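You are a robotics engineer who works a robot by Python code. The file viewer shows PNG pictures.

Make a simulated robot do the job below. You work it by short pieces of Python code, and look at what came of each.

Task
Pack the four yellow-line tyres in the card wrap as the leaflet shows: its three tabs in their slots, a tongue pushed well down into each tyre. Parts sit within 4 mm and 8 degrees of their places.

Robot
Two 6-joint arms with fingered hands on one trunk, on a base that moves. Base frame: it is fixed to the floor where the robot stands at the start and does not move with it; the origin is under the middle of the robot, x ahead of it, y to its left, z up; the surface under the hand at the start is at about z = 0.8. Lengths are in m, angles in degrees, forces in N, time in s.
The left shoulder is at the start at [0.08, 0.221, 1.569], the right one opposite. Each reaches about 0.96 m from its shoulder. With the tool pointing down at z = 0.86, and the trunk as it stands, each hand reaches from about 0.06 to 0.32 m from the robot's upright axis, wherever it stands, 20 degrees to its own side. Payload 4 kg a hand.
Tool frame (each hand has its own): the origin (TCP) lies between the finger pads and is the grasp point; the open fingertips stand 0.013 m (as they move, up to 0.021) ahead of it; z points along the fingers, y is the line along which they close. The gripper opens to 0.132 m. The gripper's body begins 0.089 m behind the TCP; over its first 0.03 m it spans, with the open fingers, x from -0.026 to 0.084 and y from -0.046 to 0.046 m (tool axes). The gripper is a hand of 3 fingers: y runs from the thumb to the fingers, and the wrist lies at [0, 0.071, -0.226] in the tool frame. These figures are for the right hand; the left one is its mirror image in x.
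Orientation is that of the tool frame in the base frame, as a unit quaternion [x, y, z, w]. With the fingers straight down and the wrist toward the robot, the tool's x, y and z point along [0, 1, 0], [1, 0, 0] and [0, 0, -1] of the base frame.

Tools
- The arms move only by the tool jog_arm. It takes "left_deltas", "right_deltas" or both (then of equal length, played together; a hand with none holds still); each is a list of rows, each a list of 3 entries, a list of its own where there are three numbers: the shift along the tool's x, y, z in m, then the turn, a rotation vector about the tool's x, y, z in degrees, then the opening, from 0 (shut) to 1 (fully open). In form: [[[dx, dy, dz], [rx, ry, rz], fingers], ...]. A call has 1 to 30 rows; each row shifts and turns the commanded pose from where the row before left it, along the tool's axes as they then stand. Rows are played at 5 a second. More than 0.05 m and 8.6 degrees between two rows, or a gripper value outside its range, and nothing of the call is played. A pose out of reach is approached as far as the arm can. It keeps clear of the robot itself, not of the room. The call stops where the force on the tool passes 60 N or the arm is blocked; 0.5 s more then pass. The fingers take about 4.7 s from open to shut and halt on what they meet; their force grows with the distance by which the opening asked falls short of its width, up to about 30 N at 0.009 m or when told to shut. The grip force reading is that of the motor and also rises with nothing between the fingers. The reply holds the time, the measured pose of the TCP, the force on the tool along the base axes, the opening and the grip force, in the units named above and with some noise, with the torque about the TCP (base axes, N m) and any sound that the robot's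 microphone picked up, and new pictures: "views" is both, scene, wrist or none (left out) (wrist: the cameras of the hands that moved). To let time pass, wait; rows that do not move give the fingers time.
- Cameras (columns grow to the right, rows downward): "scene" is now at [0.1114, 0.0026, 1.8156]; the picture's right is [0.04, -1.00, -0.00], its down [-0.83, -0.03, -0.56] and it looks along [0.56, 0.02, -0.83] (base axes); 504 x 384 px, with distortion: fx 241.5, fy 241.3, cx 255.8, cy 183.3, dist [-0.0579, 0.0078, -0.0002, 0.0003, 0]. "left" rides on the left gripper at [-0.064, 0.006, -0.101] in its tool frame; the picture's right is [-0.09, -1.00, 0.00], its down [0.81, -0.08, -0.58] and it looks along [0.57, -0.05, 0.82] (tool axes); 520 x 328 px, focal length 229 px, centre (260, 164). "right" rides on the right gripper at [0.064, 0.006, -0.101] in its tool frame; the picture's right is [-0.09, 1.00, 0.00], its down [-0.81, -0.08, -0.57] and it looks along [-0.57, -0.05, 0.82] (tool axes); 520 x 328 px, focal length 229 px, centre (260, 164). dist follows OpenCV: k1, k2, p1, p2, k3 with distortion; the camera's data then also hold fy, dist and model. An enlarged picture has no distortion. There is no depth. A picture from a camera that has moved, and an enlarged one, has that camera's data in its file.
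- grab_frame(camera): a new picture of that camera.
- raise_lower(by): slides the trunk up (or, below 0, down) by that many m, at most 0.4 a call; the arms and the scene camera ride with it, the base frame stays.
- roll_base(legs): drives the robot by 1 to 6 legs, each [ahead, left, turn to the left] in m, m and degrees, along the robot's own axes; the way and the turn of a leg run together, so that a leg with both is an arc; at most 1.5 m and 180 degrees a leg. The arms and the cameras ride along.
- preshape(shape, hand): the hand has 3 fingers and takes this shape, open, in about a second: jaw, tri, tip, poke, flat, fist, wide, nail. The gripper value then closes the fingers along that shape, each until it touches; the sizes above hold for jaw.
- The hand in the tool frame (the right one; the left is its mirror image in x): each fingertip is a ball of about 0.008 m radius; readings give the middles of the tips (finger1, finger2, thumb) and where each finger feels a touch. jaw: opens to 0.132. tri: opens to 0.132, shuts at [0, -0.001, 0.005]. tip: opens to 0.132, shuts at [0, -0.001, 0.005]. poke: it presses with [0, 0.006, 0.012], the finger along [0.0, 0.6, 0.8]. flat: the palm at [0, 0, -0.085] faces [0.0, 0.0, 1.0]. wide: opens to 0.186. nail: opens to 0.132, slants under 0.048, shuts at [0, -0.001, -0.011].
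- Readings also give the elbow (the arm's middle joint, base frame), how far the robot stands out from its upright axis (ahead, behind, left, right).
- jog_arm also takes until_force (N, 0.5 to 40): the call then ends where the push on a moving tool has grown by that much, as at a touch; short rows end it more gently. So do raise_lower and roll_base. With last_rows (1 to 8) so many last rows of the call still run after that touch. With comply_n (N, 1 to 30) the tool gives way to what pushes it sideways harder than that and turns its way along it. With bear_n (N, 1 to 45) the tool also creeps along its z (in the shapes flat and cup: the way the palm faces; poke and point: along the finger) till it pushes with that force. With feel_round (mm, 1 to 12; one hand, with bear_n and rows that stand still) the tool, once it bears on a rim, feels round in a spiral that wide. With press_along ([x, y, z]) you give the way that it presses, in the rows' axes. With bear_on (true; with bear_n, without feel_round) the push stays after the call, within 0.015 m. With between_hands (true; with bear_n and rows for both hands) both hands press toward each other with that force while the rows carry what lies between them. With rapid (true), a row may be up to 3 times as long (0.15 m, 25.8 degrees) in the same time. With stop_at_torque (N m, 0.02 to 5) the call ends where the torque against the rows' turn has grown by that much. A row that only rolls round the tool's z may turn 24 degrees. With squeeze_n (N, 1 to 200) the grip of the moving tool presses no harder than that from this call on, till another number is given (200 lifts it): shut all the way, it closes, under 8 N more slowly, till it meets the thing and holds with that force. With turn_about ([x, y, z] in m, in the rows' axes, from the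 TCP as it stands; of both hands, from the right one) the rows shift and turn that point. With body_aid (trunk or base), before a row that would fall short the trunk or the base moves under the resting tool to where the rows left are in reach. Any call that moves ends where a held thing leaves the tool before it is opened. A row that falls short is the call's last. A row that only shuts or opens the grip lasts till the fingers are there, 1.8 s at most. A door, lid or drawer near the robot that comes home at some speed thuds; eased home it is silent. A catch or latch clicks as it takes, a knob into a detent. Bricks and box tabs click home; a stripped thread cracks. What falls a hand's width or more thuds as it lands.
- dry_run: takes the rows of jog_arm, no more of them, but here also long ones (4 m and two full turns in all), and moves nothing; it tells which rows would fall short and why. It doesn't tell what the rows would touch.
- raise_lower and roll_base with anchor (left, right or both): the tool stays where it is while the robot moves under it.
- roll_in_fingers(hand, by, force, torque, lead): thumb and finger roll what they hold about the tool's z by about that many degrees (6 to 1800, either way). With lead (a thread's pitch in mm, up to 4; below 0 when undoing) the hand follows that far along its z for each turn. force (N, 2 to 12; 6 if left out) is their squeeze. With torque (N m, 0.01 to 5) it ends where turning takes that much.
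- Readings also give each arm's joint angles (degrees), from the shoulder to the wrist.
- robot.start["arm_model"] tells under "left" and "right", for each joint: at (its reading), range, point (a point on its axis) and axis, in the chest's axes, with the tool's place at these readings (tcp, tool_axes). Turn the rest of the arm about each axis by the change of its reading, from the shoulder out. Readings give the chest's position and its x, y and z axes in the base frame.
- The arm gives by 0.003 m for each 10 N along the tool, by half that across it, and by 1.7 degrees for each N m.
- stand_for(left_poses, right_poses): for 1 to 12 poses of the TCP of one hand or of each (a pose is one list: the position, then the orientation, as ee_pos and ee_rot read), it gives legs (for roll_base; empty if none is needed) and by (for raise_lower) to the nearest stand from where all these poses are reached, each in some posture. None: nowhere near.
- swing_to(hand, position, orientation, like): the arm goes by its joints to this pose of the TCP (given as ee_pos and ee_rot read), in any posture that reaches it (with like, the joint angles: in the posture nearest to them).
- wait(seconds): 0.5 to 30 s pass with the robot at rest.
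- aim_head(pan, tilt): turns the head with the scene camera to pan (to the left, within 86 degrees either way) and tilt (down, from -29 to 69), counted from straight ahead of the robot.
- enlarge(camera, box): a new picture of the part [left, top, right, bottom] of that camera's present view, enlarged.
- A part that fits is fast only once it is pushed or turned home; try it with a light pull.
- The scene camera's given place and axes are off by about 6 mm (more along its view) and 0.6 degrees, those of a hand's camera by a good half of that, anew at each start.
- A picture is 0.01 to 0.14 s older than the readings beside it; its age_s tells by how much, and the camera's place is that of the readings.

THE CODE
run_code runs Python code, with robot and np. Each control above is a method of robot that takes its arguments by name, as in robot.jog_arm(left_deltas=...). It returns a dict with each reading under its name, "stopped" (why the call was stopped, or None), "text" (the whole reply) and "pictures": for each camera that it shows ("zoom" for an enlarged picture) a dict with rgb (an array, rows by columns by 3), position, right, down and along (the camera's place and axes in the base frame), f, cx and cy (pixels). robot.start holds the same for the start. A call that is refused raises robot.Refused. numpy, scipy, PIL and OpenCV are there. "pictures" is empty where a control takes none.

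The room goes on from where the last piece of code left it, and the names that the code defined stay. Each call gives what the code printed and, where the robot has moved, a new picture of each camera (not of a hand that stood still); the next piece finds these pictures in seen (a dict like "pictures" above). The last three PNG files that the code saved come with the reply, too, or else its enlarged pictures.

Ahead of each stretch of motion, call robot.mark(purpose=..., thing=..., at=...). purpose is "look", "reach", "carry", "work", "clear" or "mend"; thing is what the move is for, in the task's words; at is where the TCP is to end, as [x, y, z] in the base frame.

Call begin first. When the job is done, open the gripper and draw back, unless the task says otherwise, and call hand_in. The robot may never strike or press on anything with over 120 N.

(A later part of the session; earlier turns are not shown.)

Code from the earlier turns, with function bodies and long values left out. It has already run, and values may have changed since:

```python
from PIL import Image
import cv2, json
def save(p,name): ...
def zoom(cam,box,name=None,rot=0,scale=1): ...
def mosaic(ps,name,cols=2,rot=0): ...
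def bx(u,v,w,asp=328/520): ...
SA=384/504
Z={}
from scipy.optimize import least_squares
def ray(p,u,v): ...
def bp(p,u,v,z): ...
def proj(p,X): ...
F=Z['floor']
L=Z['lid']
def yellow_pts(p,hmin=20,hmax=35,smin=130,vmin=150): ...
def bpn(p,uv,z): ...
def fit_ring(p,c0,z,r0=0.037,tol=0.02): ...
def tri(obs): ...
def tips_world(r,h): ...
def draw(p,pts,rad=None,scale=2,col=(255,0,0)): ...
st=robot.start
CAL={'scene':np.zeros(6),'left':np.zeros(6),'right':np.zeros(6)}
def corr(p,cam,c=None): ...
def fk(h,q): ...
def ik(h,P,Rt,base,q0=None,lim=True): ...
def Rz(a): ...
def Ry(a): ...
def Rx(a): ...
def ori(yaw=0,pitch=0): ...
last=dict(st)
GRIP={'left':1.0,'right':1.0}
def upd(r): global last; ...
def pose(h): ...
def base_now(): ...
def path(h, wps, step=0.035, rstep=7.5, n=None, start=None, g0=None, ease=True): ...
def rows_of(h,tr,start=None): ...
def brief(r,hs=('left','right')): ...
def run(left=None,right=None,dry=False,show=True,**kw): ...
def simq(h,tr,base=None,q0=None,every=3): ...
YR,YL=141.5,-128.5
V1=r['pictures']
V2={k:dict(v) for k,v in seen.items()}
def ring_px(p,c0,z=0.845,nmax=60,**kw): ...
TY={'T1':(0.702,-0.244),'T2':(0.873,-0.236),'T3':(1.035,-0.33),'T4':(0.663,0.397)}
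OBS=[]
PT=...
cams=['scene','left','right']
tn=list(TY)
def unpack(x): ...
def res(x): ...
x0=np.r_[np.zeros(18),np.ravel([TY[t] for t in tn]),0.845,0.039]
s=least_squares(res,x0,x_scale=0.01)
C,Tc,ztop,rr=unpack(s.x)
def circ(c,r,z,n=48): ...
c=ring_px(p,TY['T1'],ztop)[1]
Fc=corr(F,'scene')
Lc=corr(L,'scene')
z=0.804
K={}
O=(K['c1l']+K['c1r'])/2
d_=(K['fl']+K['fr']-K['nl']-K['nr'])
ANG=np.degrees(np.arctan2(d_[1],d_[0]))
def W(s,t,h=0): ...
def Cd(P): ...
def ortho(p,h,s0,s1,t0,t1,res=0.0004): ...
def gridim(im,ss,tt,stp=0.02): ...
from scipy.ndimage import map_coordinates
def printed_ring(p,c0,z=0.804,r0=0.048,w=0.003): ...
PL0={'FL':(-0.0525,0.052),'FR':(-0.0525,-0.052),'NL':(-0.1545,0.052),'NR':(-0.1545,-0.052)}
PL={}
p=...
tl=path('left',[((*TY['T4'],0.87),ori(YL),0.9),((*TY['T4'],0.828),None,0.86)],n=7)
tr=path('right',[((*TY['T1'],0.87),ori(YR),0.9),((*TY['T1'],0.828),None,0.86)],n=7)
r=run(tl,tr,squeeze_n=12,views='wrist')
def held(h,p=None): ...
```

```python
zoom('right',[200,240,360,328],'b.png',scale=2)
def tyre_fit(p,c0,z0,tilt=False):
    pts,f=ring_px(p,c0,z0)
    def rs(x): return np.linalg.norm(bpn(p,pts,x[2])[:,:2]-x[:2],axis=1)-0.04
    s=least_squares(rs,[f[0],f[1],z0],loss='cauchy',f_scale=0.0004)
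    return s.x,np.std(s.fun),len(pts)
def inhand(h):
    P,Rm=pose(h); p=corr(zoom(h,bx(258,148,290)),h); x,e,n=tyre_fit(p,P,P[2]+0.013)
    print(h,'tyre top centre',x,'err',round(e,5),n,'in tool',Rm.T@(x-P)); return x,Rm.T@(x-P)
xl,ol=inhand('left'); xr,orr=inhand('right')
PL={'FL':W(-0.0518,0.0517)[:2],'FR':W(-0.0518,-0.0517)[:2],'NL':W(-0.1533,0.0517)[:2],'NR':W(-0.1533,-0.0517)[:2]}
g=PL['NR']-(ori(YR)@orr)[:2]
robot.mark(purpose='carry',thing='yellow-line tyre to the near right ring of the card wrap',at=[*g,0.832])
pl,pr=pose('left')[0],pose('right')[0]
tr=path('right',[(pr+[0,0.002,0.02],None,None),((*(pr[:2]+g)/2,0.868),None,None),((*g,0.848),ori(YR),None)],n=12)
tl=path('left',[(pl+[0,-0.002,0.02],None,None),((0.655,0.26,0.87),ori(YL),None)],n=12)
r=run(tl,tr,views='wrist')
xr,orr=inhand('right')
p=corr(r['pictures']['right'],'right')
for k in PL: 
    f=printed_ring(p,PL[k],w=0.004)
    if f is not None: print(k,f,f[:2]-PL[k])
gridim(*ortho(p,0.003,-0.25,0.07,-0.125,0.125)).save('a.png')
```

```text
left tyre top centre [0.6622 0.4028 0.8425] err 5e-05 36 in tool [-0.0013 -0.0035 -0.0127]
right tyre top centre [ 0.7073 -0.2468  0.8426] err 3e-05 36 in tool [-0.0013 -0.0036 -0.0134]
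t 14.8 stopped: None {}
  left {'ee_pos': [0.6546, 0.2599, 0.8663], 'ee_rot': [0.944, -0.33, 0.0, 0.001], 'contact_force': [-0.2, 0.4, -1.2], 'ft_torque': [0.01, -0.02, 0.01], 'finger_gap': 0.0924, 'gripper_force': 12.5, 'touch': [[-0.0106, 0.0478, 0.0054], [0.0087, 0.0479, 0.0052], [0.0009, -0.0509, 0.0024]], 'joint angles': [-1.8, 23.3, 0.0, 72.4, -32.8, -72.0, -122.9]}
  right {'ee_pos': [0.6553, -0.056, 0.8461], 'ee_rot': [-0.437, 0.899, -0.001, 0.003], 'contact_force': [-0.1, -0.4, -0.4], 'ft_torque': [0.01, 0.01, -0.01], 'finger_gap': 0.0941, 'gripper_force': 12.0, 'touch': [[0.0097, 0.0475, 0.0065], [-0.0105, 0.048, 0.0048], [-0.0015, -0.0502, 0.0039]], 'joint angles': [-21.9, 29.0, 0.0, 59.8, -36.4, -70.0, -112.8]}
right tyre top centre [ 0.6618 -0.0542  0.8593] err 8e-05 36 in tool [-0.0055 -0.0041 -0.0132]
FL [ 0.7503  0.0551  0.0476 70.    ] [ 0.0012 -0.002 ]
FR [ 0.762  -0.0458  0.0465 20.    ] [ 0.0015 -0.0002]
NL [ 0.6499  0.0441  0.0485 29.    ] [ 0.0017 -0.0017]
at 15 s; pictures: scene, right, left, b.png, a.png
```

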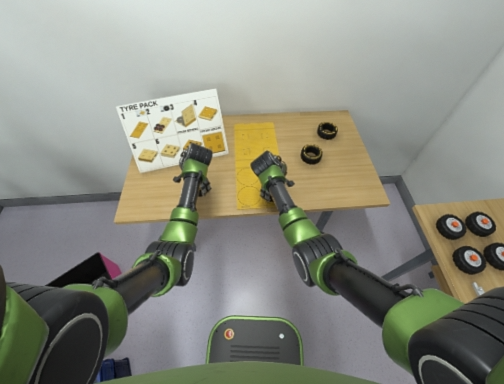

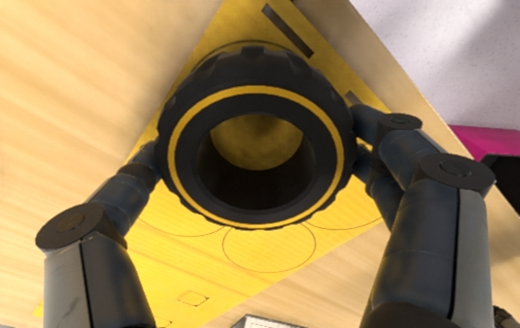

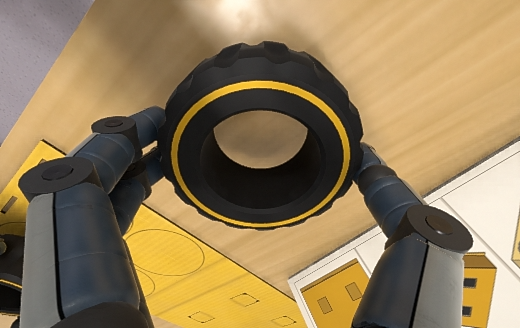

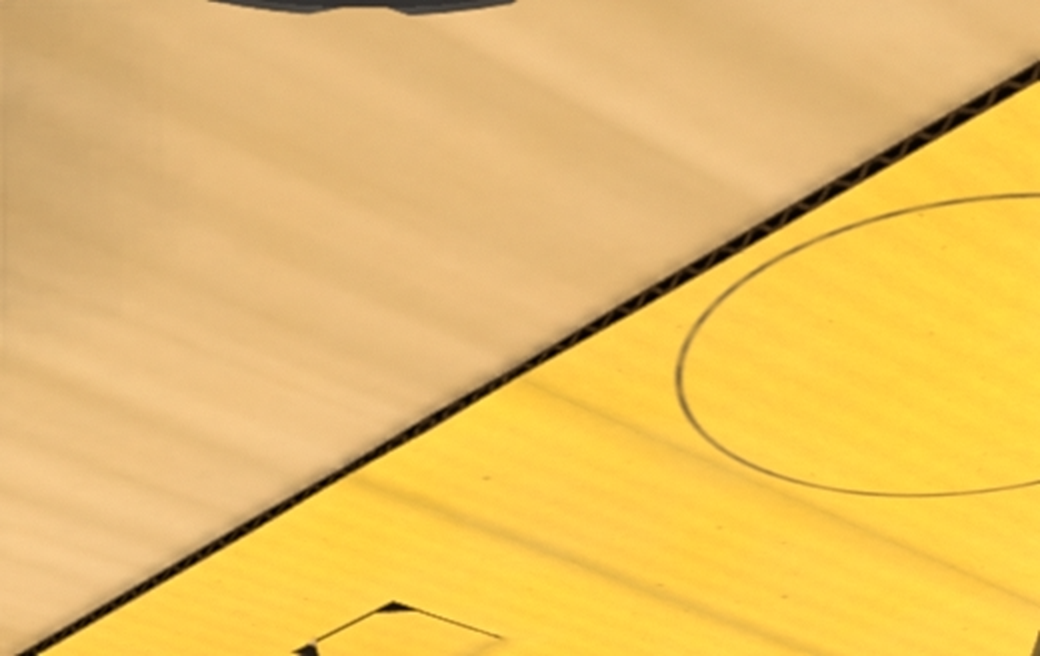

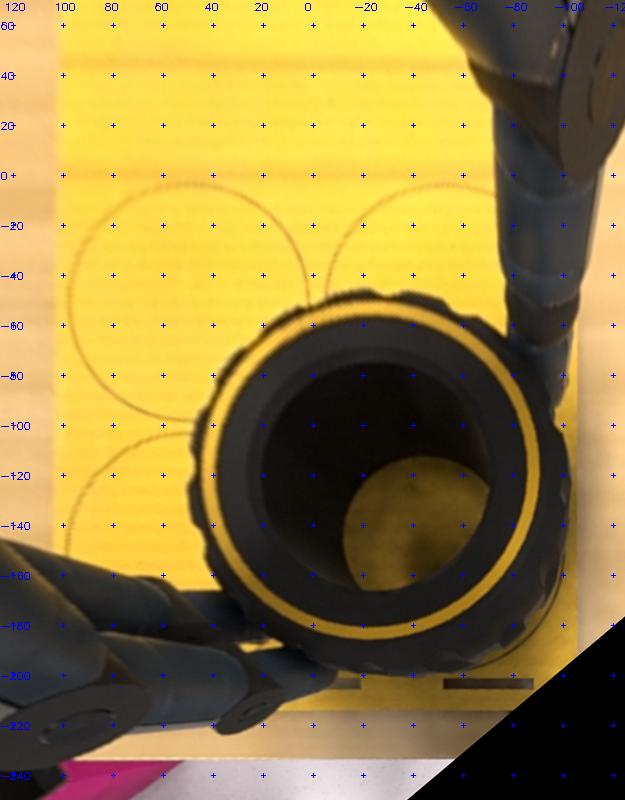

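```python
def ring_pix(p,c,z,r=0.0482,w=0.004,n=180):
    g=p['rgb'][...,:2].astype(float).mean(2); bl=p['rgb'][...,2].astype(float); out=[]
    for a in np.linspace(0,2*np.pi,n,endpoint=False):
        rs=r+np.linspace(-w,w,81); X=np.stack([c[0]+rs*np.cos(a),c[1]+rs*np.sin(a),np.full(81,z)],1); uv=proj(p,X)
        if uv.min()<1 or uv[:,0].max()>g.shape[1]-2 or uv[:,1].max()>g.shape[0]-2: continue
        v=map_coordinates(g,[uv[:,1],uv[:,0]],order=1); b=map_coordinates(bl,[uv[:,1],uv[:,0]],order=1)
        k=max(3,int(0.0011/(2*w)*80)); side=np.minimum(v[:-2*k],v[2*k:]); sc=(side-v[k:-k])/(side+1)
        ok=(side>45)&(b[:-2*k]<0.62*v[:-2*k])&(b[2*k:]<0.62*v[2*k:]); sc[~ok]=0; i=sc.argmax()
        if sc[i]>0.08: out.append(uv[i+k])
    return np.array(out).reshape(-1,2)
def card_fit(ps,keys=None,d0=(0,0,0)):
    x=np.array(d0,float)
    for w in (0.005,0.0025):
        obs=[(p,k,ring_pix(p,PL[k]+x[:2],0.804+x[2],w=w)) for p in ps for k in (keys or PL)]
        obs=[o for o in obs if len(o[2])]
        f=lambda x:np.concatenate([np.linalg.norm(bpn(p,uv,0.804+x[2])[:,:2]-PL[k]-x[:2],axis=1)-0.0482 for p,k,uv in obs])
        s=least_squares(f,x,loss='cauchy',f_scale=0.0004); x=s.x
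    print('card offset',x,'med err',np.median(np.abs(s.fun)).round(5),[(k,len(uv)) for p,k,uv in obs]); return x
def quads(h): return [corr(zoom(h,b),h) for b in ([0,0,260,164],[260,0,520,164],[0,164,260,328],[260,164,520,328])]
def tyre_tilt(h):
    P,Rm=pose(h); p=corr(zoom(h,bx(258,148,290)),h); pts,f=ring_px(p,P,P[2]+0.013)
    D=np.array([ray(p,*u) for u in pts]); o=p['position']
    def rs(x):
        n=np.array([x[3],x[4],1.]); X=o+D*(((x[:3]-o)@n)/(D@n))[:,None]
        return np.linalg.norm(X-x[:3],axis=1)-0.04
    s=least_squares(rs,[f[0],f[1],P[2]+0.013,0,0],x_scale=[.001,.001,.001,.02,.02])
    n=np.array([*s.x[3:],1]); n/=np.linalg.norm(n); c=s.x[:3]-0.02*n
    print(h,'top',s.x[:3],'tilt deg',np.degrees(s.x[3:]),'centre',c,'in tool',Rm.T@(c-P),'err',np.std(s.fun).round(5)); return c
cr=tyre_tilt('right'); cl=tyre_tilt('left')
d=card_fit(quads('right'),d0=(0.002,-0.001,-0.002))
print('needed',PL['NR']+d[:2]-cr[:2], 0.804+d[2]+0.02-cr[2])
```

```text
right top [ 0.6618 -0.0542  0.8596] tilt deg [0.2203 0.3176] centre [ 0.6617 -0.0543  0.8396] in tool [-0.0052 -0.004   0.0066] err 3e-05
left top [0.6552 0.2628 0.8812] tilt deg [ 0.22   -0.2159] centre [0.6551 0.2628 0.8612] in tool [-0.0014 -0.0026  0.0051] err 3e-05
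card offset [ 0.0029  0.0004 -0.0017] med err 0.00028 [('NR', 24), ('NL', 1), ('NR', 8), ('FL', 54), ('FR', 57), ('FL', 67), ('NL', 46)]
needed [ 0.0009 -0.0022] -0.01726607388236301
at 15 s; pictures: 048_zoom.png, 049_zoom.png, 050_zoom.png
```

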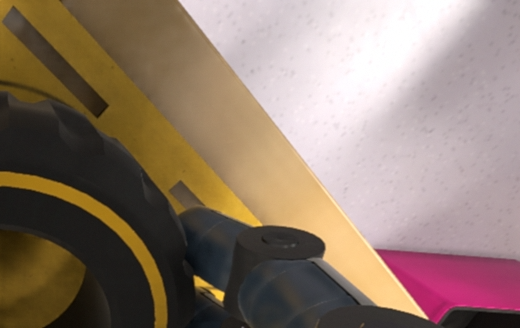

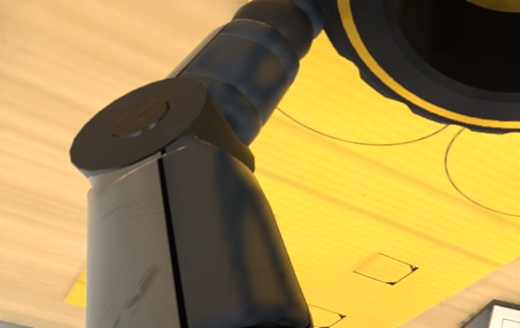

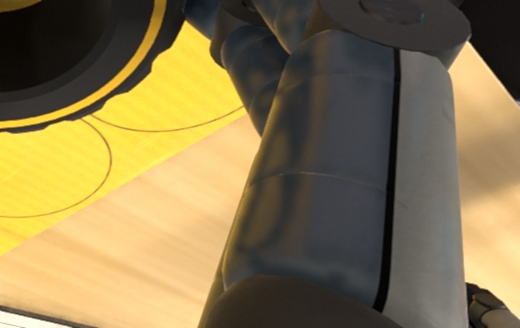

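```python
pr=pose('right')[0]; dd=PL['NR']+d[:2]-cr[:2]
tr=path('right',[(pr+[*dd,-0.009],None,None),(pr+[*dd,-0.0175],None,None)],n=4,ease=False)
r=run(right=tr,until_force=3)
cr=tyre_tilt('right'); d=card_fit(quads('right'),d0=d); print('needed',PL['NR']+d[:2]-cr[:2], 0.804+d[2]+0.02-cr[2])
zoom('right',[130,0,390,164],'a.png',scale=2)
```

```text
t 16.4 stopped: stopped in row 4 (right hand): the force on the tool changed by as much as was asked; the commanded pose now lies on the row's line, as far along as the tool got {}
  right {'ee_pos': [0.6569, -0.0575, 0.8318], 'ee_rot': [-0.437, 0.899, 0.001, 0.002], 'contact_force': [0.6, -0.5, 0.9], 'ft_torque': [0.05, 0.01, 0.02], 'finger_gap': 0.0941, 'gripper_force': 12.5, 'touch': [[0.0094, 0.0475, 0.0059], [-0.0103, 0.0484, 0.0043], [-0.001, -0.0503, 0.0043]], 'joint angles': [-21.6, 29.6, 0.0, 56.3, -36.9, -67.5, -111.3]}
right top [ 0.6616 -0.0557  0.8448] tilt deg [ 0.2733 -0.1076] centre [ 0.6615 -0.0557  0.8248] in tool [-0.0042 -0.0025  0.0071] err 2e-05
card offset [ 0.0016  0.0013 -0.0016] med err 0.00036 [('NR', 4), ('NR', 3), ('FL', 72), ('FR', 71), ('FL', 86), ('NL', 56)]
needed [-0.0002  0.0001] -0.002401419530814519
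at 16 s; pictures: scene, right, a.png
```

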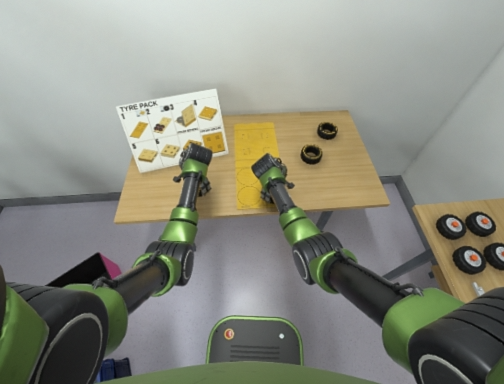

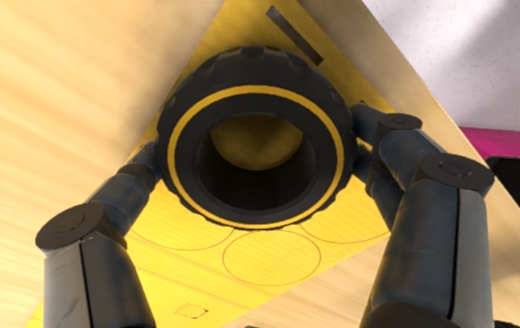

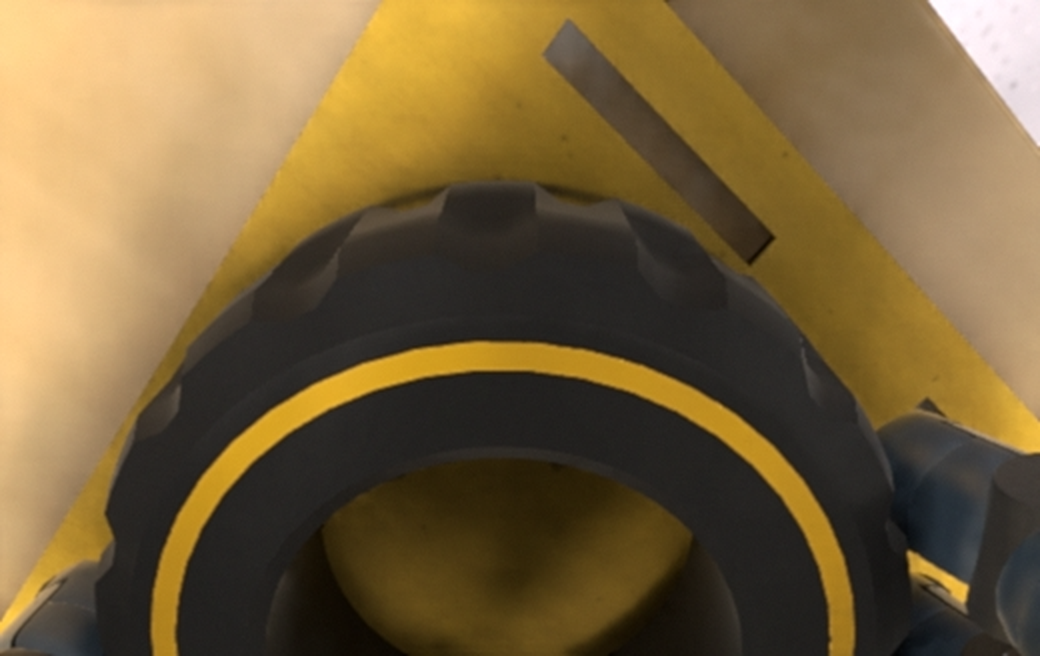

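```python
print([robot.grab_frame(camera='right')['pictures']['right']['position'] for i in range(4)])
pr=pose('right')[0]
robot.mark(purpose='clear',thing='tyre on the near right ring',at=[0.695,-0.335,0.91])
tr=[(pr,pose('right')[1],0.86)]+path('right',[(pr+[0,0,0.04],None,0.88),((0.665,-0.11,0.90),None,0.9),((0.695,-0.335,0.91),ori(YR),0.92)],g0=0.86,n=13)
r=run(right=tr)
pl=pose('left')[0]; cl=tyre_tilt('left'); g=PL['NL']-(cl-pl)[:2]
robot.mark(purpose='carry',thing='yellow-line tyre to the near left ring of the card wrap',at=[*g,0.832])
tl=path('left',[((g[0],g[1]+0.06,0.866),None,None),((g[0],g[1]+0.004,0.848),ori(YL),None)],n=10)
r=run(left=tl)
cl=tyre_tilt('left'); d=card_fit(quads('left'),keys=['NL','FL','FR']); print('needed',PL['NL']+d[:2]-cl[:2], 0.804+d[2]+0.022-cl[2])
gridim(*ortho(corr(robot.grab_frame(camera='left')['pictures']['left'],'left'),0.003+d[2],-0.25,0.07,-0.125,0.125)).save('a.png')
p=corr(Z['leaf'],'scene'); BL=bp(p,258/2,739/2,0.803);BR=bp(p,966/2,587/2,0.803); e=(BR-BL)/np.linalg.norm(BR-BL)
for B_,uv in((BL,(53,204)),(BR,(864,70))):
    dd_=ray(p,uv[0]/2,uv[1]/2); print('leaflet',B_,p['position']+dd_*((B_-p['position'])@e)/(dd_@e))
```

```text
[array([ 0.614 , -0.1038,  0.9324]), array([ 0.614 , -0.1038,  0.9324]), array([ 0.614 , -0.1038,  0.9324]), array([ 0.614 , -0.1038,  0.9324])]
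t 21.1 stopped: None {}
  right {'ee_pos': [0.6948, -0.3344, 0.9094], 'ee_rot': [-0.434, 0.901, -0.003, -0.001], 'contact_force': [0.1, -0.6, 0.6], 'ft_torque': [-0.02, 0.03, 0.01], 'finger_gap': 0.1207, 'gripper_force': 0.1, 'joint angles': [6.9, 29.1, 0.0, 70.1, -22.1, -65.0, -145.2]}
left top [0.6553 0.2623 0.8814] tilt deg [ 0.224  -0.2223] centre [0.6552 0.2624 0.8614] in tool [-0.0016 -0.0026  0.0051] err 2e-05
t 24.4 stopped: None {}
  left {'ee_pos': [0.6472, 0.0471, 0.8459], 'ee_rot': [0.944, -0.33, 0.0, 0.001], 'contact_force': [0.1, 0.5, 0.0], 'ft_torque': [-0.03, 0.0, 0.01], 'finger_gap': 0.0924, 'gripper_force': 12.2, 'touch': [[-0.0113, 0.0479, 0.0056], [0.0088, 0.0484, 0.0049], [-0.0003, -0.0504, 0.0032]], 'joint angles': [-23.7, 31.4, 0.0, 55.8, -39.4, -78.3, -99.6]}
left top [0.6474 0.0502 0.8599] tilt deg [ 0.1831 -0.1496] centre [0.6473 0.0502 0.8399] in tool [-0.0019 -0.0025  0.006 ] err 6e-05
card offset [-0.0011  0.0019 -0.0018] med err 0.00012 [('NL', 4), ('FR', 44), ('FL', 55), ('FR', 55)]
needed [-0.0002 -0.0025] -0.015702609110732513
leaflet [0.7505 0.5544 0.803 ] [0.8965 0.603  1.0606]
leaflet [0.8831 0.1566 0.803 ] [1.0209 0.2025 1.0652]
at 24 s; pictures: scene, right, left, a.png
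```

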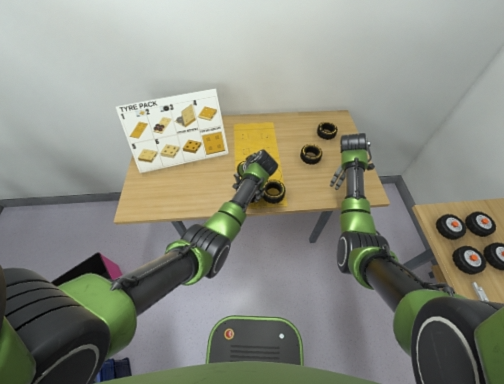

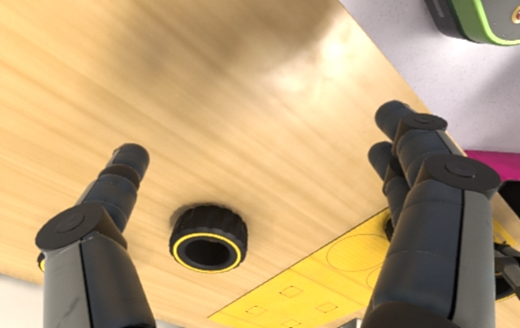

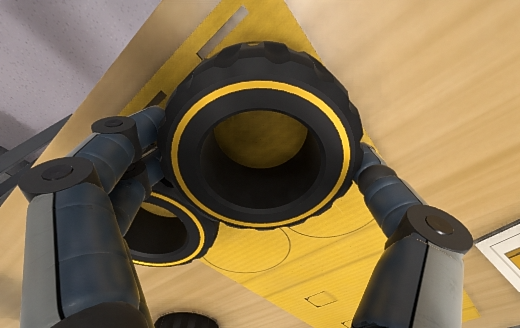

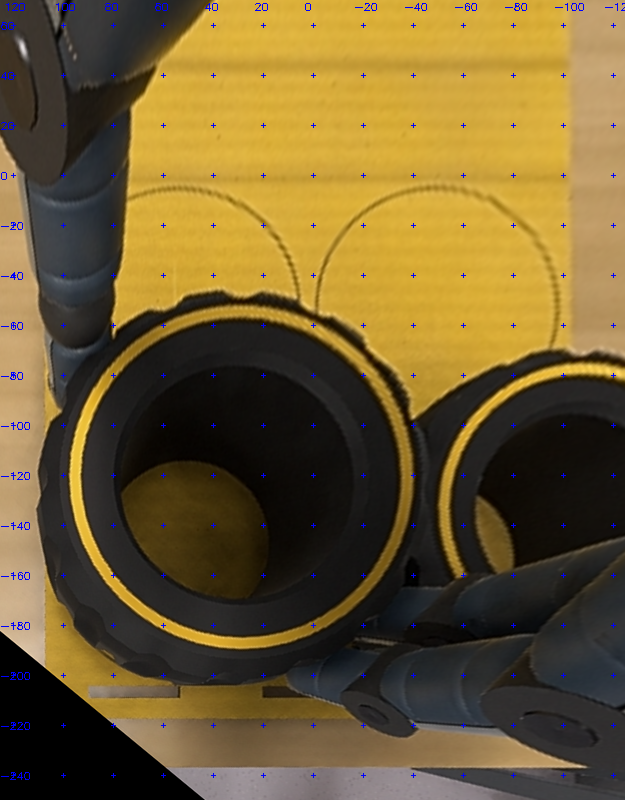

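```python
pl,Rl=pose('left'); off=Rl.T@(cl-pl); R2_=Rz(-8)@Rl
tgt=np.r_[PL['NL']+d[:2],cl[2]]-R2_@off
tl=path('left',[(tgt+[0,0,-0.009],R2_,None),(tgt+[0,0,-0.0175],None,None)],n=4,ease=False)
tl=[tl[0],(tgt+[0,0,-0.008],R2_,0),(tgt+[0,0,-0.013],R2_,0),(tgt+[0,0,-0.017],R2_,0)]
r=run(left=tl,until_force=3)
cl=tyre_tilt('left'); d=card_fit(quads('left'),keys=['FL','FR'],d0=d); print('needed',PL['NL']+d[:2]-cl[:2], 0.804+d[2]+0.022-cl[2])
zoom('left',[130,0,390,164],'a.png',scale=2)
```

```text
t 25.7 stopped: None {}
  left {'ee_pos': [0.6476, 0.044, 0.8317], 'ee_rot': [0.919, -0.394, 0.001, -0.002], 'contact_force': [0.3, 0.3, 0.2], 'ft_torque': [0.01, 0.02, -0.01], 'finger_gap': 0.0924, 'gripper_force': 12.1, 'touch': [[-0.0109, 0.0483, 0.0048], [0.009, 0.0479, 0.0055], [0.0003, -0.051, 0.0039]], 'joint angles': [-23.8, 30.1, 0.0, 55.3, -39.0, -71.8, -104.5]}
left top [0.6474 0.0473 0.8441] tilt deg [-0.0018 -0.5251] centre [0.6474 0.0474 0.8241] in tool [-0.0027 -0.0022  0.0076] err 3e-05
card offset [-0.0004  0.002  -0.0024] med err 8e-05 [('FL', 7), ('FR', 38), ('FL', 73), ('FR', 89)]
needed [0.0004 0.0004] -0.0004821199841369417
at 26 s; pictures: scene, left, a.png
```

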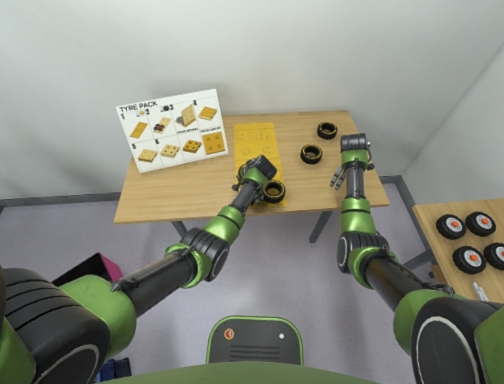

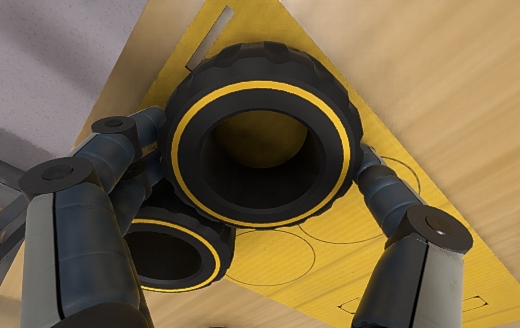

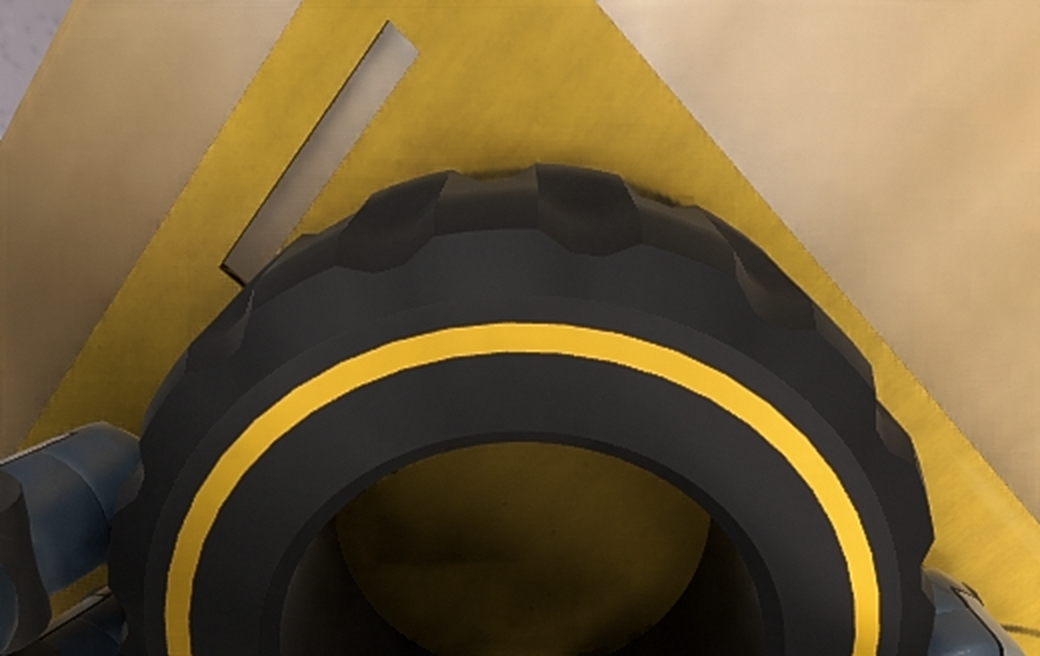

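```python
pl,Rl=pose('left')
robot.mark(purpose='clear',thing='tyre on the near left ring',at=[0.66,0.25,0.90])
tl=[(pl,Rl,0.85)]+path('left',[(pl+[0,0,0.04],None,0.85),((0.65,0.09,0.895),None,0.85),((0.66,0.25,0.90),ori(-105),0.85)],g0=0.85,n=11)
r=run(left=tl)
print(ik('left',*pose('left'),(0.35,0,0,1.429),last['left_joint angles']))
robot.mark(purpose='reach',thing='the far yellow-line tyre',at=[*TY['T3'],0.828])
r=upd(robot.roll_base(legs=[[0.35,0,0]],anchor='left')); brief(r); print(base_now(),r['stands out'])
```

```text
t 29.8 stopped: None {}
  left {'ee_pos': [0.6595, 0.2514, 0.9022], 'ee_rot': [0.991, -0.133, 0.0, 0.001], 'contact_force': [0.4, 0.3, -0.3], 'ft_torque': [0.02, -0.02, -0.01], 'finger_gap': 0.1117, 'gripper_force': 0.1, 'joint angles': [-3.8, 28.9, 0.0, 69.0, -39.0, -88.7, -103.8]}
(array([ -10.01  ,  -25.0937,    0.    ,  130.5428,  -40.2139,  -98.4734, -103.9671]), np.float64(1.378425475916575e-12))
t 37.4 stopped: None {}
  left {'ee_pos': [0.6641, 0.2506, 0.9009], 'ee_rot': [0.991, -0.134, -0.001, 0.0], 'contact_force': [1.0, 0.0, 0.0], 'ft_torque': [-0.03, -0.02, 0.02], 'finger_gap': 0.1117, 'gripper_force': 0.0, 'joint angles': [-10.2, -25.6, 0.0, 130.8, -40.3, -98.3, -103.6]}
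  right {'ee_pos': [1.0495, -0.3342, 0.9111], 'ee_rot': [-0.433, 0.901, -0.003, -0.001], 'contact_force': [-0.3, 0.3, 0.5], 'ft_torque': [-0.01, 0.02, 0.01], 'finger_gap': 0.1207, 'gripper_force': 0.1, 'joint angles': [6.9, 29.4, 0.0, 69.7, -22.1, -64.9, -145.1]}
(0.3562, 0.0003, 0.1, 1.4292) [0.764, 0.29, 0.329, 0.404]
at 37 s; pictures: scene, right, left
```

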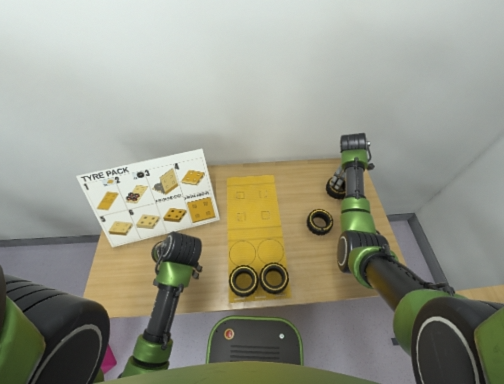

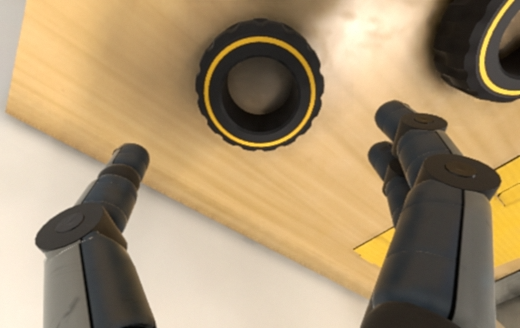

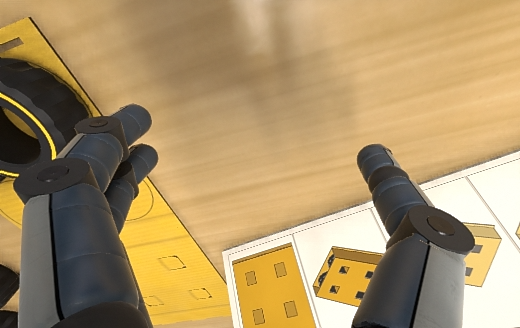

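```python
def szoom(X,w=84,name=None,scale=2):
    p=robot.grab_frame(camera='scene')['pictures']['scene']; u,v=proj(corr(p,'scene'),X)[0]
    r2=((u-p['cx'])**2+(v-p['cy'])**2)/p['f']**2; k=1-0.0579*r2+0.0078*r2*r2
    u=p['cx']+(u-p['cx'])*k; v=p['cy']+(v-p['cy'])*k
    u=np.clip(u,w/2,504-w/2); v=np.clip(v,w*SA/2,384-w*SA/2)
    return corr(zoom('scene',[float(a) for a in bx(u,v,w,SA)],name,scale=scale),'scene')
def hzoom(h,X,w=120,name=None,scale=2):
    p=robot.grab_frame(camera=h)['pictures'][h]; u,v=proj(corr(p,h),X)[0]
    u=np.clip(u,w/2,520-w/2); v=np.clip(v,w*328/1040,328-w*328/1040)
    return corr(zoom(h,[float(a) for a in bx(u,v,w)],name,scale=scale),h)
p=szoom(W(-0.11,0),100,'a.png'); d=card_fit([p],keys=['FL','FR'])
for k in('FL','FR'): f=printed_ring(p,PL[k],z=0.803); print(k,f,f[:2]-PL[k])
for k in('NL','NR'): f=ring_px(p,PL[k],0.8445)[1]; print(k,f,f[:2]-PL[k])
p2=szoom(W(0.16,0),90,'b.png')
p=hzoom('right',(*TY['T3'],0.84),230); x3=tyre_fit(p,TY['T3'],0.842); print(x3, pose('right')[0])
p=hzoom('right',W(0.27,-0.105),87,'c.png')
```

```text
card offset [ 0.002  -0.0003 -0.0006] med err 6e-05 [('FL', 159), ('FR', 159)]
FL [  0.7511   0.0569   0.0482 103.    ] [ 0.0021 -0.0002]
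FR [  0.7627  -0.046    0.0482 104.    ] [ 0.0021 -0.0004]
NL [ 0.6495  0.0451  0.04   36.    ] [ 0.0013 -0.0008]
NR [ 0.6618 -0.0569  0.04   36.    ] [0.0021 0.0001]
(array([ 1.0469, -0.336 ,  0.8421]), np.float64(3.6969396217800077e-05), 36) [ 1.0495 -0.3342  0.9111]
at 37 s; pictures: a.png, b.png, c.png
```

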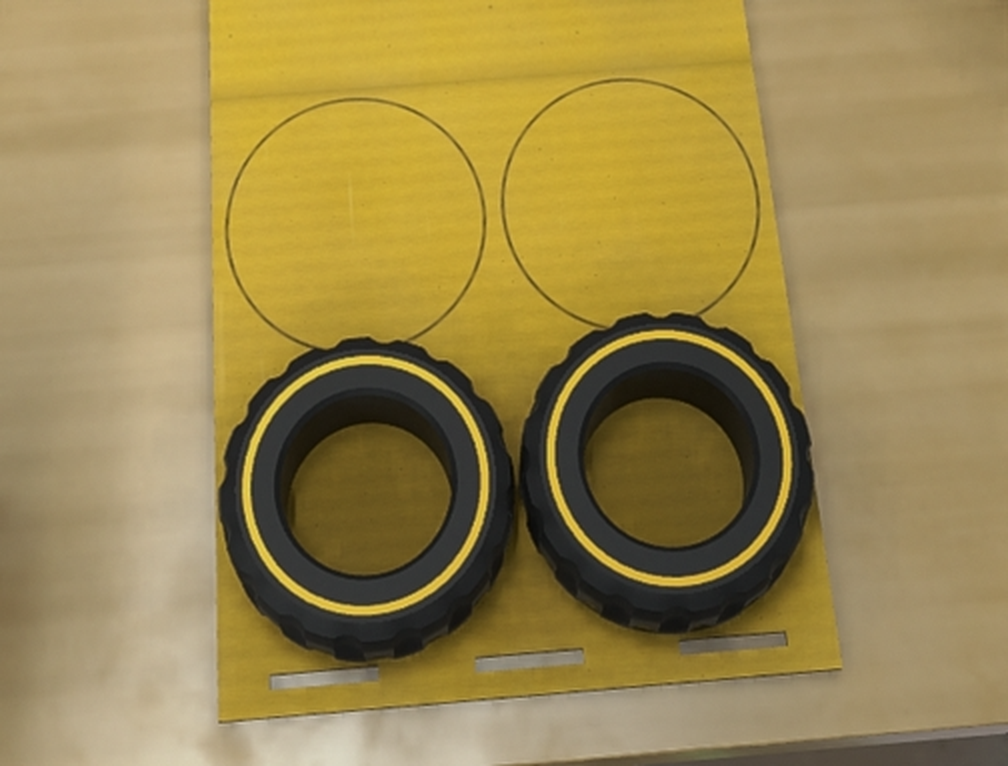

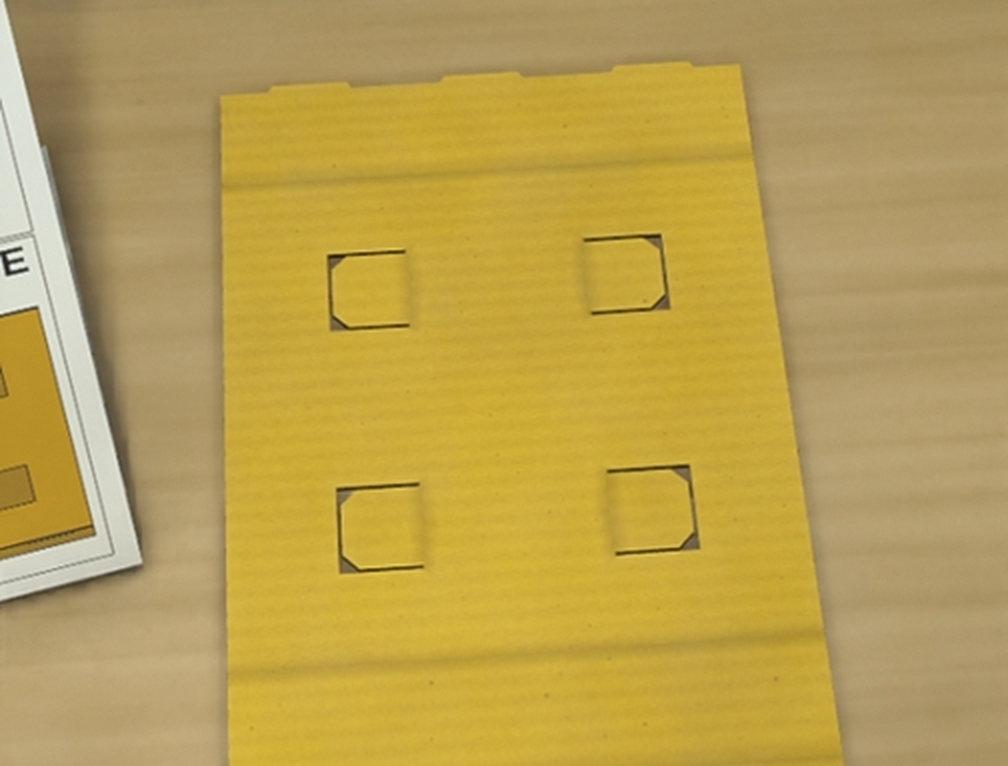

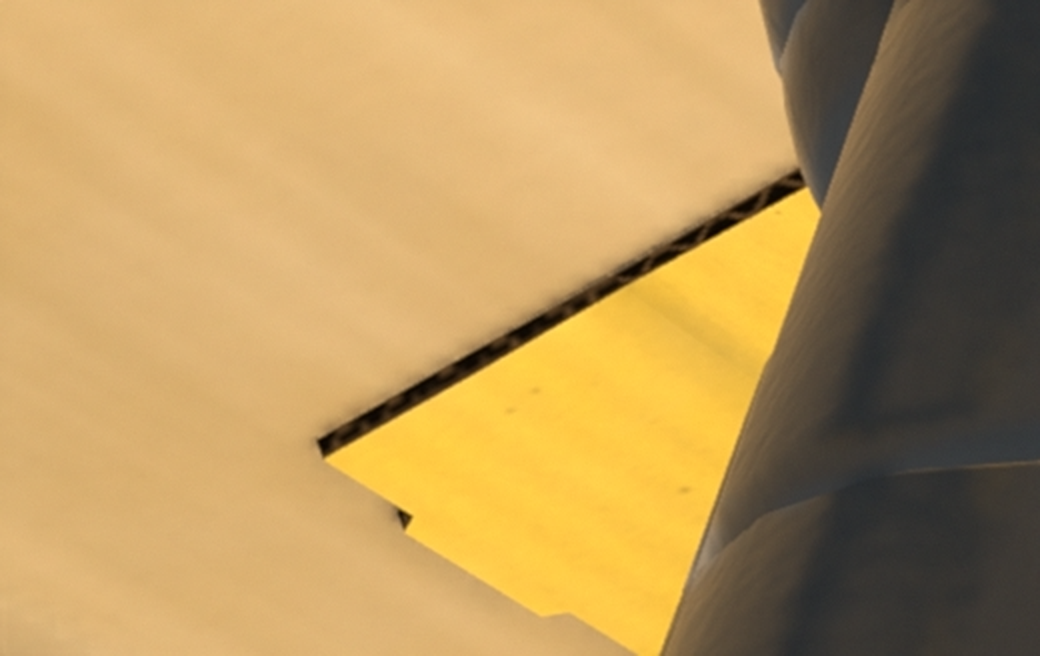

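```python
O=O+np.array([0.0015,-0.0003,0]); O[2]=0.8005
PL={'FL':W(-0.0518,0.0517)[:2],'FR':W(-0.0518,-0.0517)[:2],'NL':W(-0.1533,0.0517)[:2],'NR':W(-0.1533,-0.0517)[:2]}
def grab_tyre(c,yaw):
    g=np.r_[c[:2],0.8285]-ori(yaw)@np.array([0,-0.002,0])
    tr=path('right',[(g+[0,0,0.04],ori(yaw),0.9),(g,None,0.86)],n=7); tr.append((tr[-1][0],tr[-1][1],0.0))
    return run(right=tr,squeeze_n=10)
r=grab_tyre(x3[0],138)
cr=tyre_tilt('right'); pr,Rr=pose('right'); off=Rr.T@(cr-pr)
assert r['right_finger_gap']>0.085 and r['right_gripper_force']>6
g=PL['FR']+[0.003,0]-(ori(128)@off)[:2]
robot.mark(purpose='carry',thing='yellow-line tyre to the far right ring of the card wrap',at=[*g,0.832])
tr=path('right',[(pr+[-0.008,0.008,0.035],None,None),((0.95,-0.22,0.895),ori(135),None),((g[0]+0.06,g[1]-0.05,0.88),ori(130),None),((*g,0.849),ori(128),None)],n=17)
r=run(right=tr)
def rel_place(h,key,placed,free):
    c=tyre_tilt(h); q=quads(h); 
    try: d=card_fit(q,keys=free); print('by rings',PL[key]+d[:2]-c[:2],0.804+d[2]+0.022-c[2])
    except Exception as e: print(e); d=None
    p=corr(robot.grab_frame(camera=h)['pictures'][h],h)
    for k in placed:
        try:
            x,e,n=tyre_fit(hzoom(h,(*PL[k],0.844),220),PL[k],0.8445); print('by',k,x,n,PL[key]-PL[k]+x[:2]-c[:2],x[2]-0.02-c[2])
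        except Exception as e: print(k,'not seen')
    gridim(*ortho(p,0.002,-0.25,0.07,-0.125,0.125)).save('a.png')
    return c,d
cr,d=rel_place('right','FR',['NL','NR'],['FL','FR'])
```

```text
t 40.8 stopped: None {}
  right {'ee_pos': [1.0439, -0.334, 0.8284], 'ee_rot': [-0.406, 0.914, 0.004, 0.001], 'contact_force': [0.4, -0.7, -0.1], 'ft_torque': [0.04, 0.01, -0.02], 'finger_gap': 0.0944, 'gripper_force': 9.4, 'touch': [[0.0106, 0.0502, 0.0045], [-0.0109, 0.0495, 0.0045], [0.0008, -0.0484, 0.0036]], 'joint angles': [6.8, 30.3, 0.0, 54.4, -27.1, -53.5, -134.5]}
right top [ 1.0437 -0.3335  0.8434] tilt deg [ 0.4171 -0.1145] centre [ 1.0436 -0.3335  0.8234] in tool [-0.0002  0.0005  0.005 ] err 2e-05
t 45.5 stopped: None {}
  right {'ee_pos': [0.7662, -0.0483, 0.8456], 'ee_rot': [-0.329, 0.944, -0.003, -0.001], 'contact_force': [0.1, 0.4, -1.0], 'ft_torque': [0.01, -0.03, 0.03], 'finger_gap': 0.0944, 'gripper_force': 10.1, 'touch': [[0.0116, 0.0501, 0.005], [-0.0099, 0.0498, 0.0049], [0.0005, -0.0487, 0.0035]], 'joint angles': [-38.8, -2.1, 0.0, 101.4, -40.8, -97.4, -96.0]}
right top [ 0.766  -0.0466  0.8582] tilt deg [0.2778 0.6247] centre [ 0.7659 -0.0469  0.8382] in tool [-0.0007  0.0013  0.0074] err 4e-05
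card offset [-0.0001  0.001  -0.0016] med err 8e-05 [('FR', 11), ('FL', 29), ('FR', 24), ('FL', 31)]
by rings [-0.0039  0.002 ] -0.01379184066657646
by NL [0.6747 0.1356 0.7255] 2 [0.0212 0.0911] -0.132666952777576
by NR [ 0.6619 -0.0573  0.8469] 9 [-0.0031  0.0009] -0.011267623317270936
at 45 s; pictures: scene, right, a.png
```

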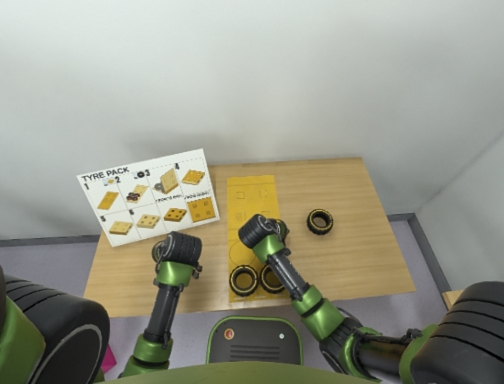

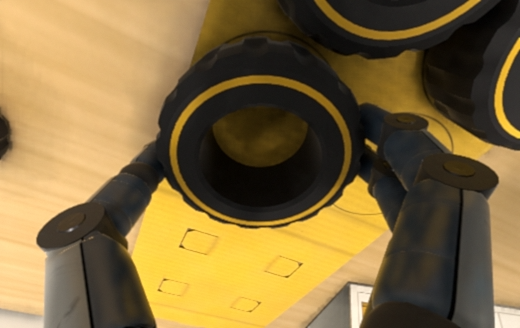

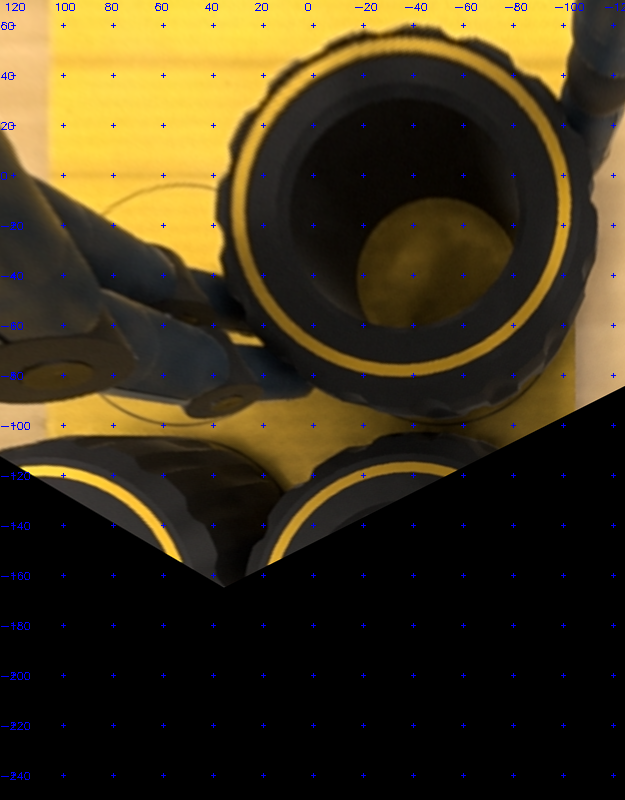

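```python
def set_down(dd,dz):
    pr,Rr=pose('right')
    tr=[(pr+[dd[0]*f,dd[1]*f,dz*g],Rr,0) for f,g in((.5,.25),(.9,.5),(1,.75),(1,1))]
    return run(right=tr,until_force=3)
r=set_down([-0.0037,0.0017],-0.0155)
cr,d=rel_place('right','FR',['NR'],['FL'])
```

```text
t 47.1 stopped: stopped in row 4 (right hand): the force on the tool changed by as much as was asked; the commanded pose now lies on the row's line, as far along as the tool got {}
  right {'ee_pos': [0.7613, -0.0458, 0.8316], 'ee_rot': [-0.328, 0.945, -0.003, -0.002], 'contact_force': [1.0, -0.3, 1.1], 'ft_torque': [0.01, -0.01, 0.04], 'finger_gap': 0.0944, 'gripper_force': 9.8, 'touch': [[0.0111, 0.0497, 0.0049], [-0.0102, 0.0498, 0.0049], [0.0011, -0.048, 0.0036]], 'joint angles': [-39.4, -2.4, 0.0, 99.4, -40.6, -96.1, -94.0]}
right top [ 0.763  -0.0448  0.8449] tilt deg [-0.0061  0.2967] centre [ 0.763  -0.0449  0.8249] in tool [-0.0019 -0.0004  0.0067] err 6e-05
card offset [ 0.0006  0.0009 -0.0011] med err 9e-05 [('FL', 14), ('FL', 39)]
by rings [-0.0004 -0.    ] -1.008087524112522e-05
by NR [ 0.6622 -0.0567  0.8455] 8 [ 0.0001 -0.0004] 0.0006161343320406631
at 47 s; pictures: scene, right, a.png
```

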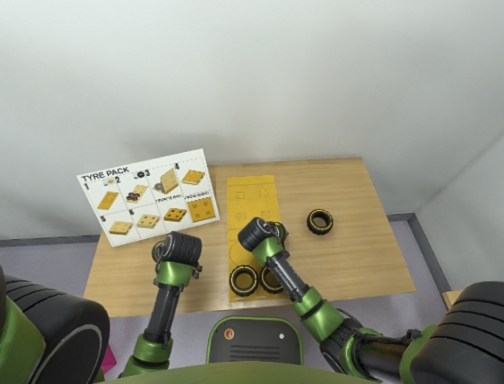

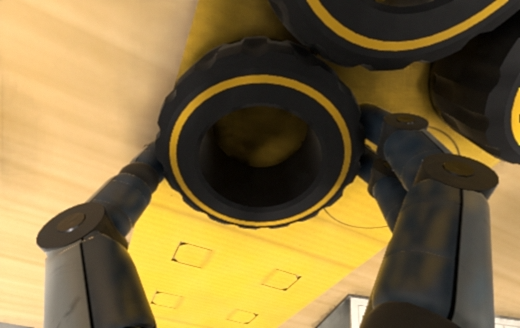

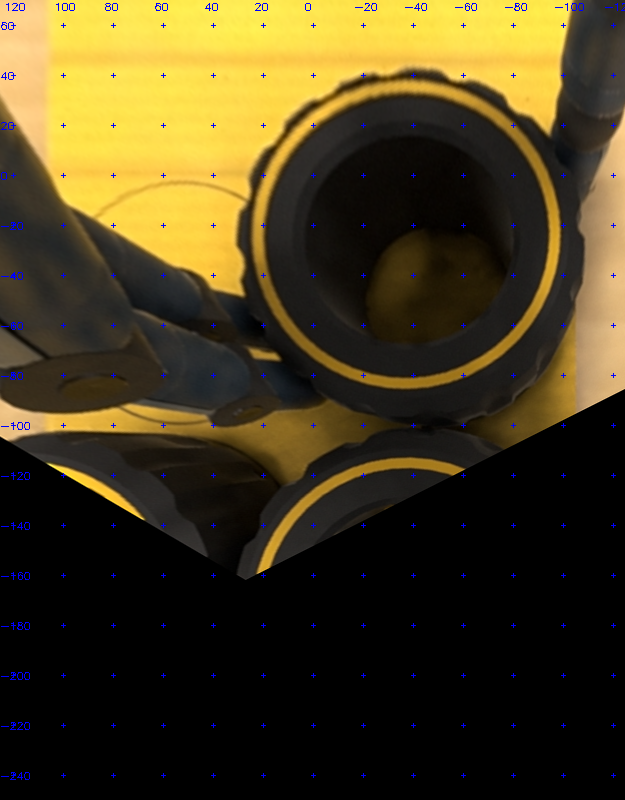

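```python
pr,Rr=pose('right')
robot.mark(purpose='clear',thing='tyre on the far right ring',at=list(pr+[0,0,0.04]))
upd(robot.preshape(shape='nail',hand='left')); GRIP['left']=1.0; print(last['left_fingertips'],last['left_finger_gap'])
r=run(right=[(pr,Rr,0.85)],show=False)
c2=np.array(TY['T2'])+[0.001,-0.0005]
robot.mark(purpose='reach',thing='the last yellow-line tyre',at=[*c2,0.828])
pr,Rr=pose('right')
tr=path('right',[(pr+[0,0,0.04],None,0.86),((0.79,-0.09,0.90),ori(130),0.9),((*c2,0.885),ori(135),0.92)],n=15)
tl=path('left',[((0.67,0.28,0.91),ori(-150),0.3)],n=15)
r=run(tl,tr)
p=hzoom('right',(*c2,0.84),260); x2=tyre_fit(p,c2,0.842); print(x2)
r=grab_tyre(x2[0],135)
cr=tyre_tilt('right')
print(last['left_fingertips'],last['left_finger_gap'])
tw=tips_world(last,'left')
N1=hzoom('left',tw.mean(0),200,'a.png'); N2=hzoom('left',tw[2],87,'b.png'); N3=hzoom('left',tw[:2].mean(0),100,'c.png'); RN=dict(last)
```

```text
[[-0.0112, 0.0733, 0.0038], [0.0125, 0.0745, 0.0048], [0.0008, -0.0748, 0.0038]] 0.1316
t 52.8 stopped: None {}
  left {'ee_pos': [0.6704, 0.2787, 0.9115], 'ee_rot': [0.866, -0.5, -0.001, 0.001], 'contact_force': [-0.1, 0.2, -0.2], 'ft_torque': [0.02, -0.02, 0.0], 'finger_gap': 0.0389, 'gripper_force': 0.2, 'joint angles': [7.9, -31.8, 0.0, 135.8, -15.2, -67.0, -156.5]}
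  right {'ee_pos': [0.8807, -0.2401, 0.8852], 'ee_rot': [-0.379, 0.925, 0.001, 0.004], 'contact_force': [0.9, -0.4, -0.7], 'ft_torque': [-0.02, 0.01, 0.0], 'finger_gap': 0.1205, 'gripper_force': 0.1, 'joint angles': [-4.5, 2.6, 0.0, 102.9, -29.9, -78.5, -130.9]}
(array([ 0.8796, -0.239 ,  0.842 ]), np.float64(5.0593417121869903e-05), 36)
t 56.0 stopped: None {}
  right {'ee_pos': [0.8761, -0.2369, 0.8272], 'ee_rot': [-0.382, 0.924, -0.001, -0.002], 'contact_force': [-0.8, -0.1, 0.3], 'ft_torque': [0.01, 0.03, 0.0], 'finger_gap': 0.0924, 'gripper_force': 10.2, 'touch': [[0.0097, 0.0488, 0.0053], [-0.0109, 0.0488, 0.0056], [-0.0016, -0.0485, 0.0038]], 'joint angles': [-5.2, 1.8, 0.0, 94.4, -31.7, -71.0, -126.2]}
right top [ 0.8781 -0.236   0.8423] tilt deg [ 0.2462 -0.1277] centre [ 0.878  -0.2359  0.8223] in tool [-0.002  -0.0006  0.0049] err 2e-05
[[-0.012, 0.0278, -0.0097], [0.0123, 0.0276, -0.0107], [-0.0003, -0.0284, -0.0119]] 0.0393
at 56 s; pictures: scene, right, left, a.png, b.png, c.png
```

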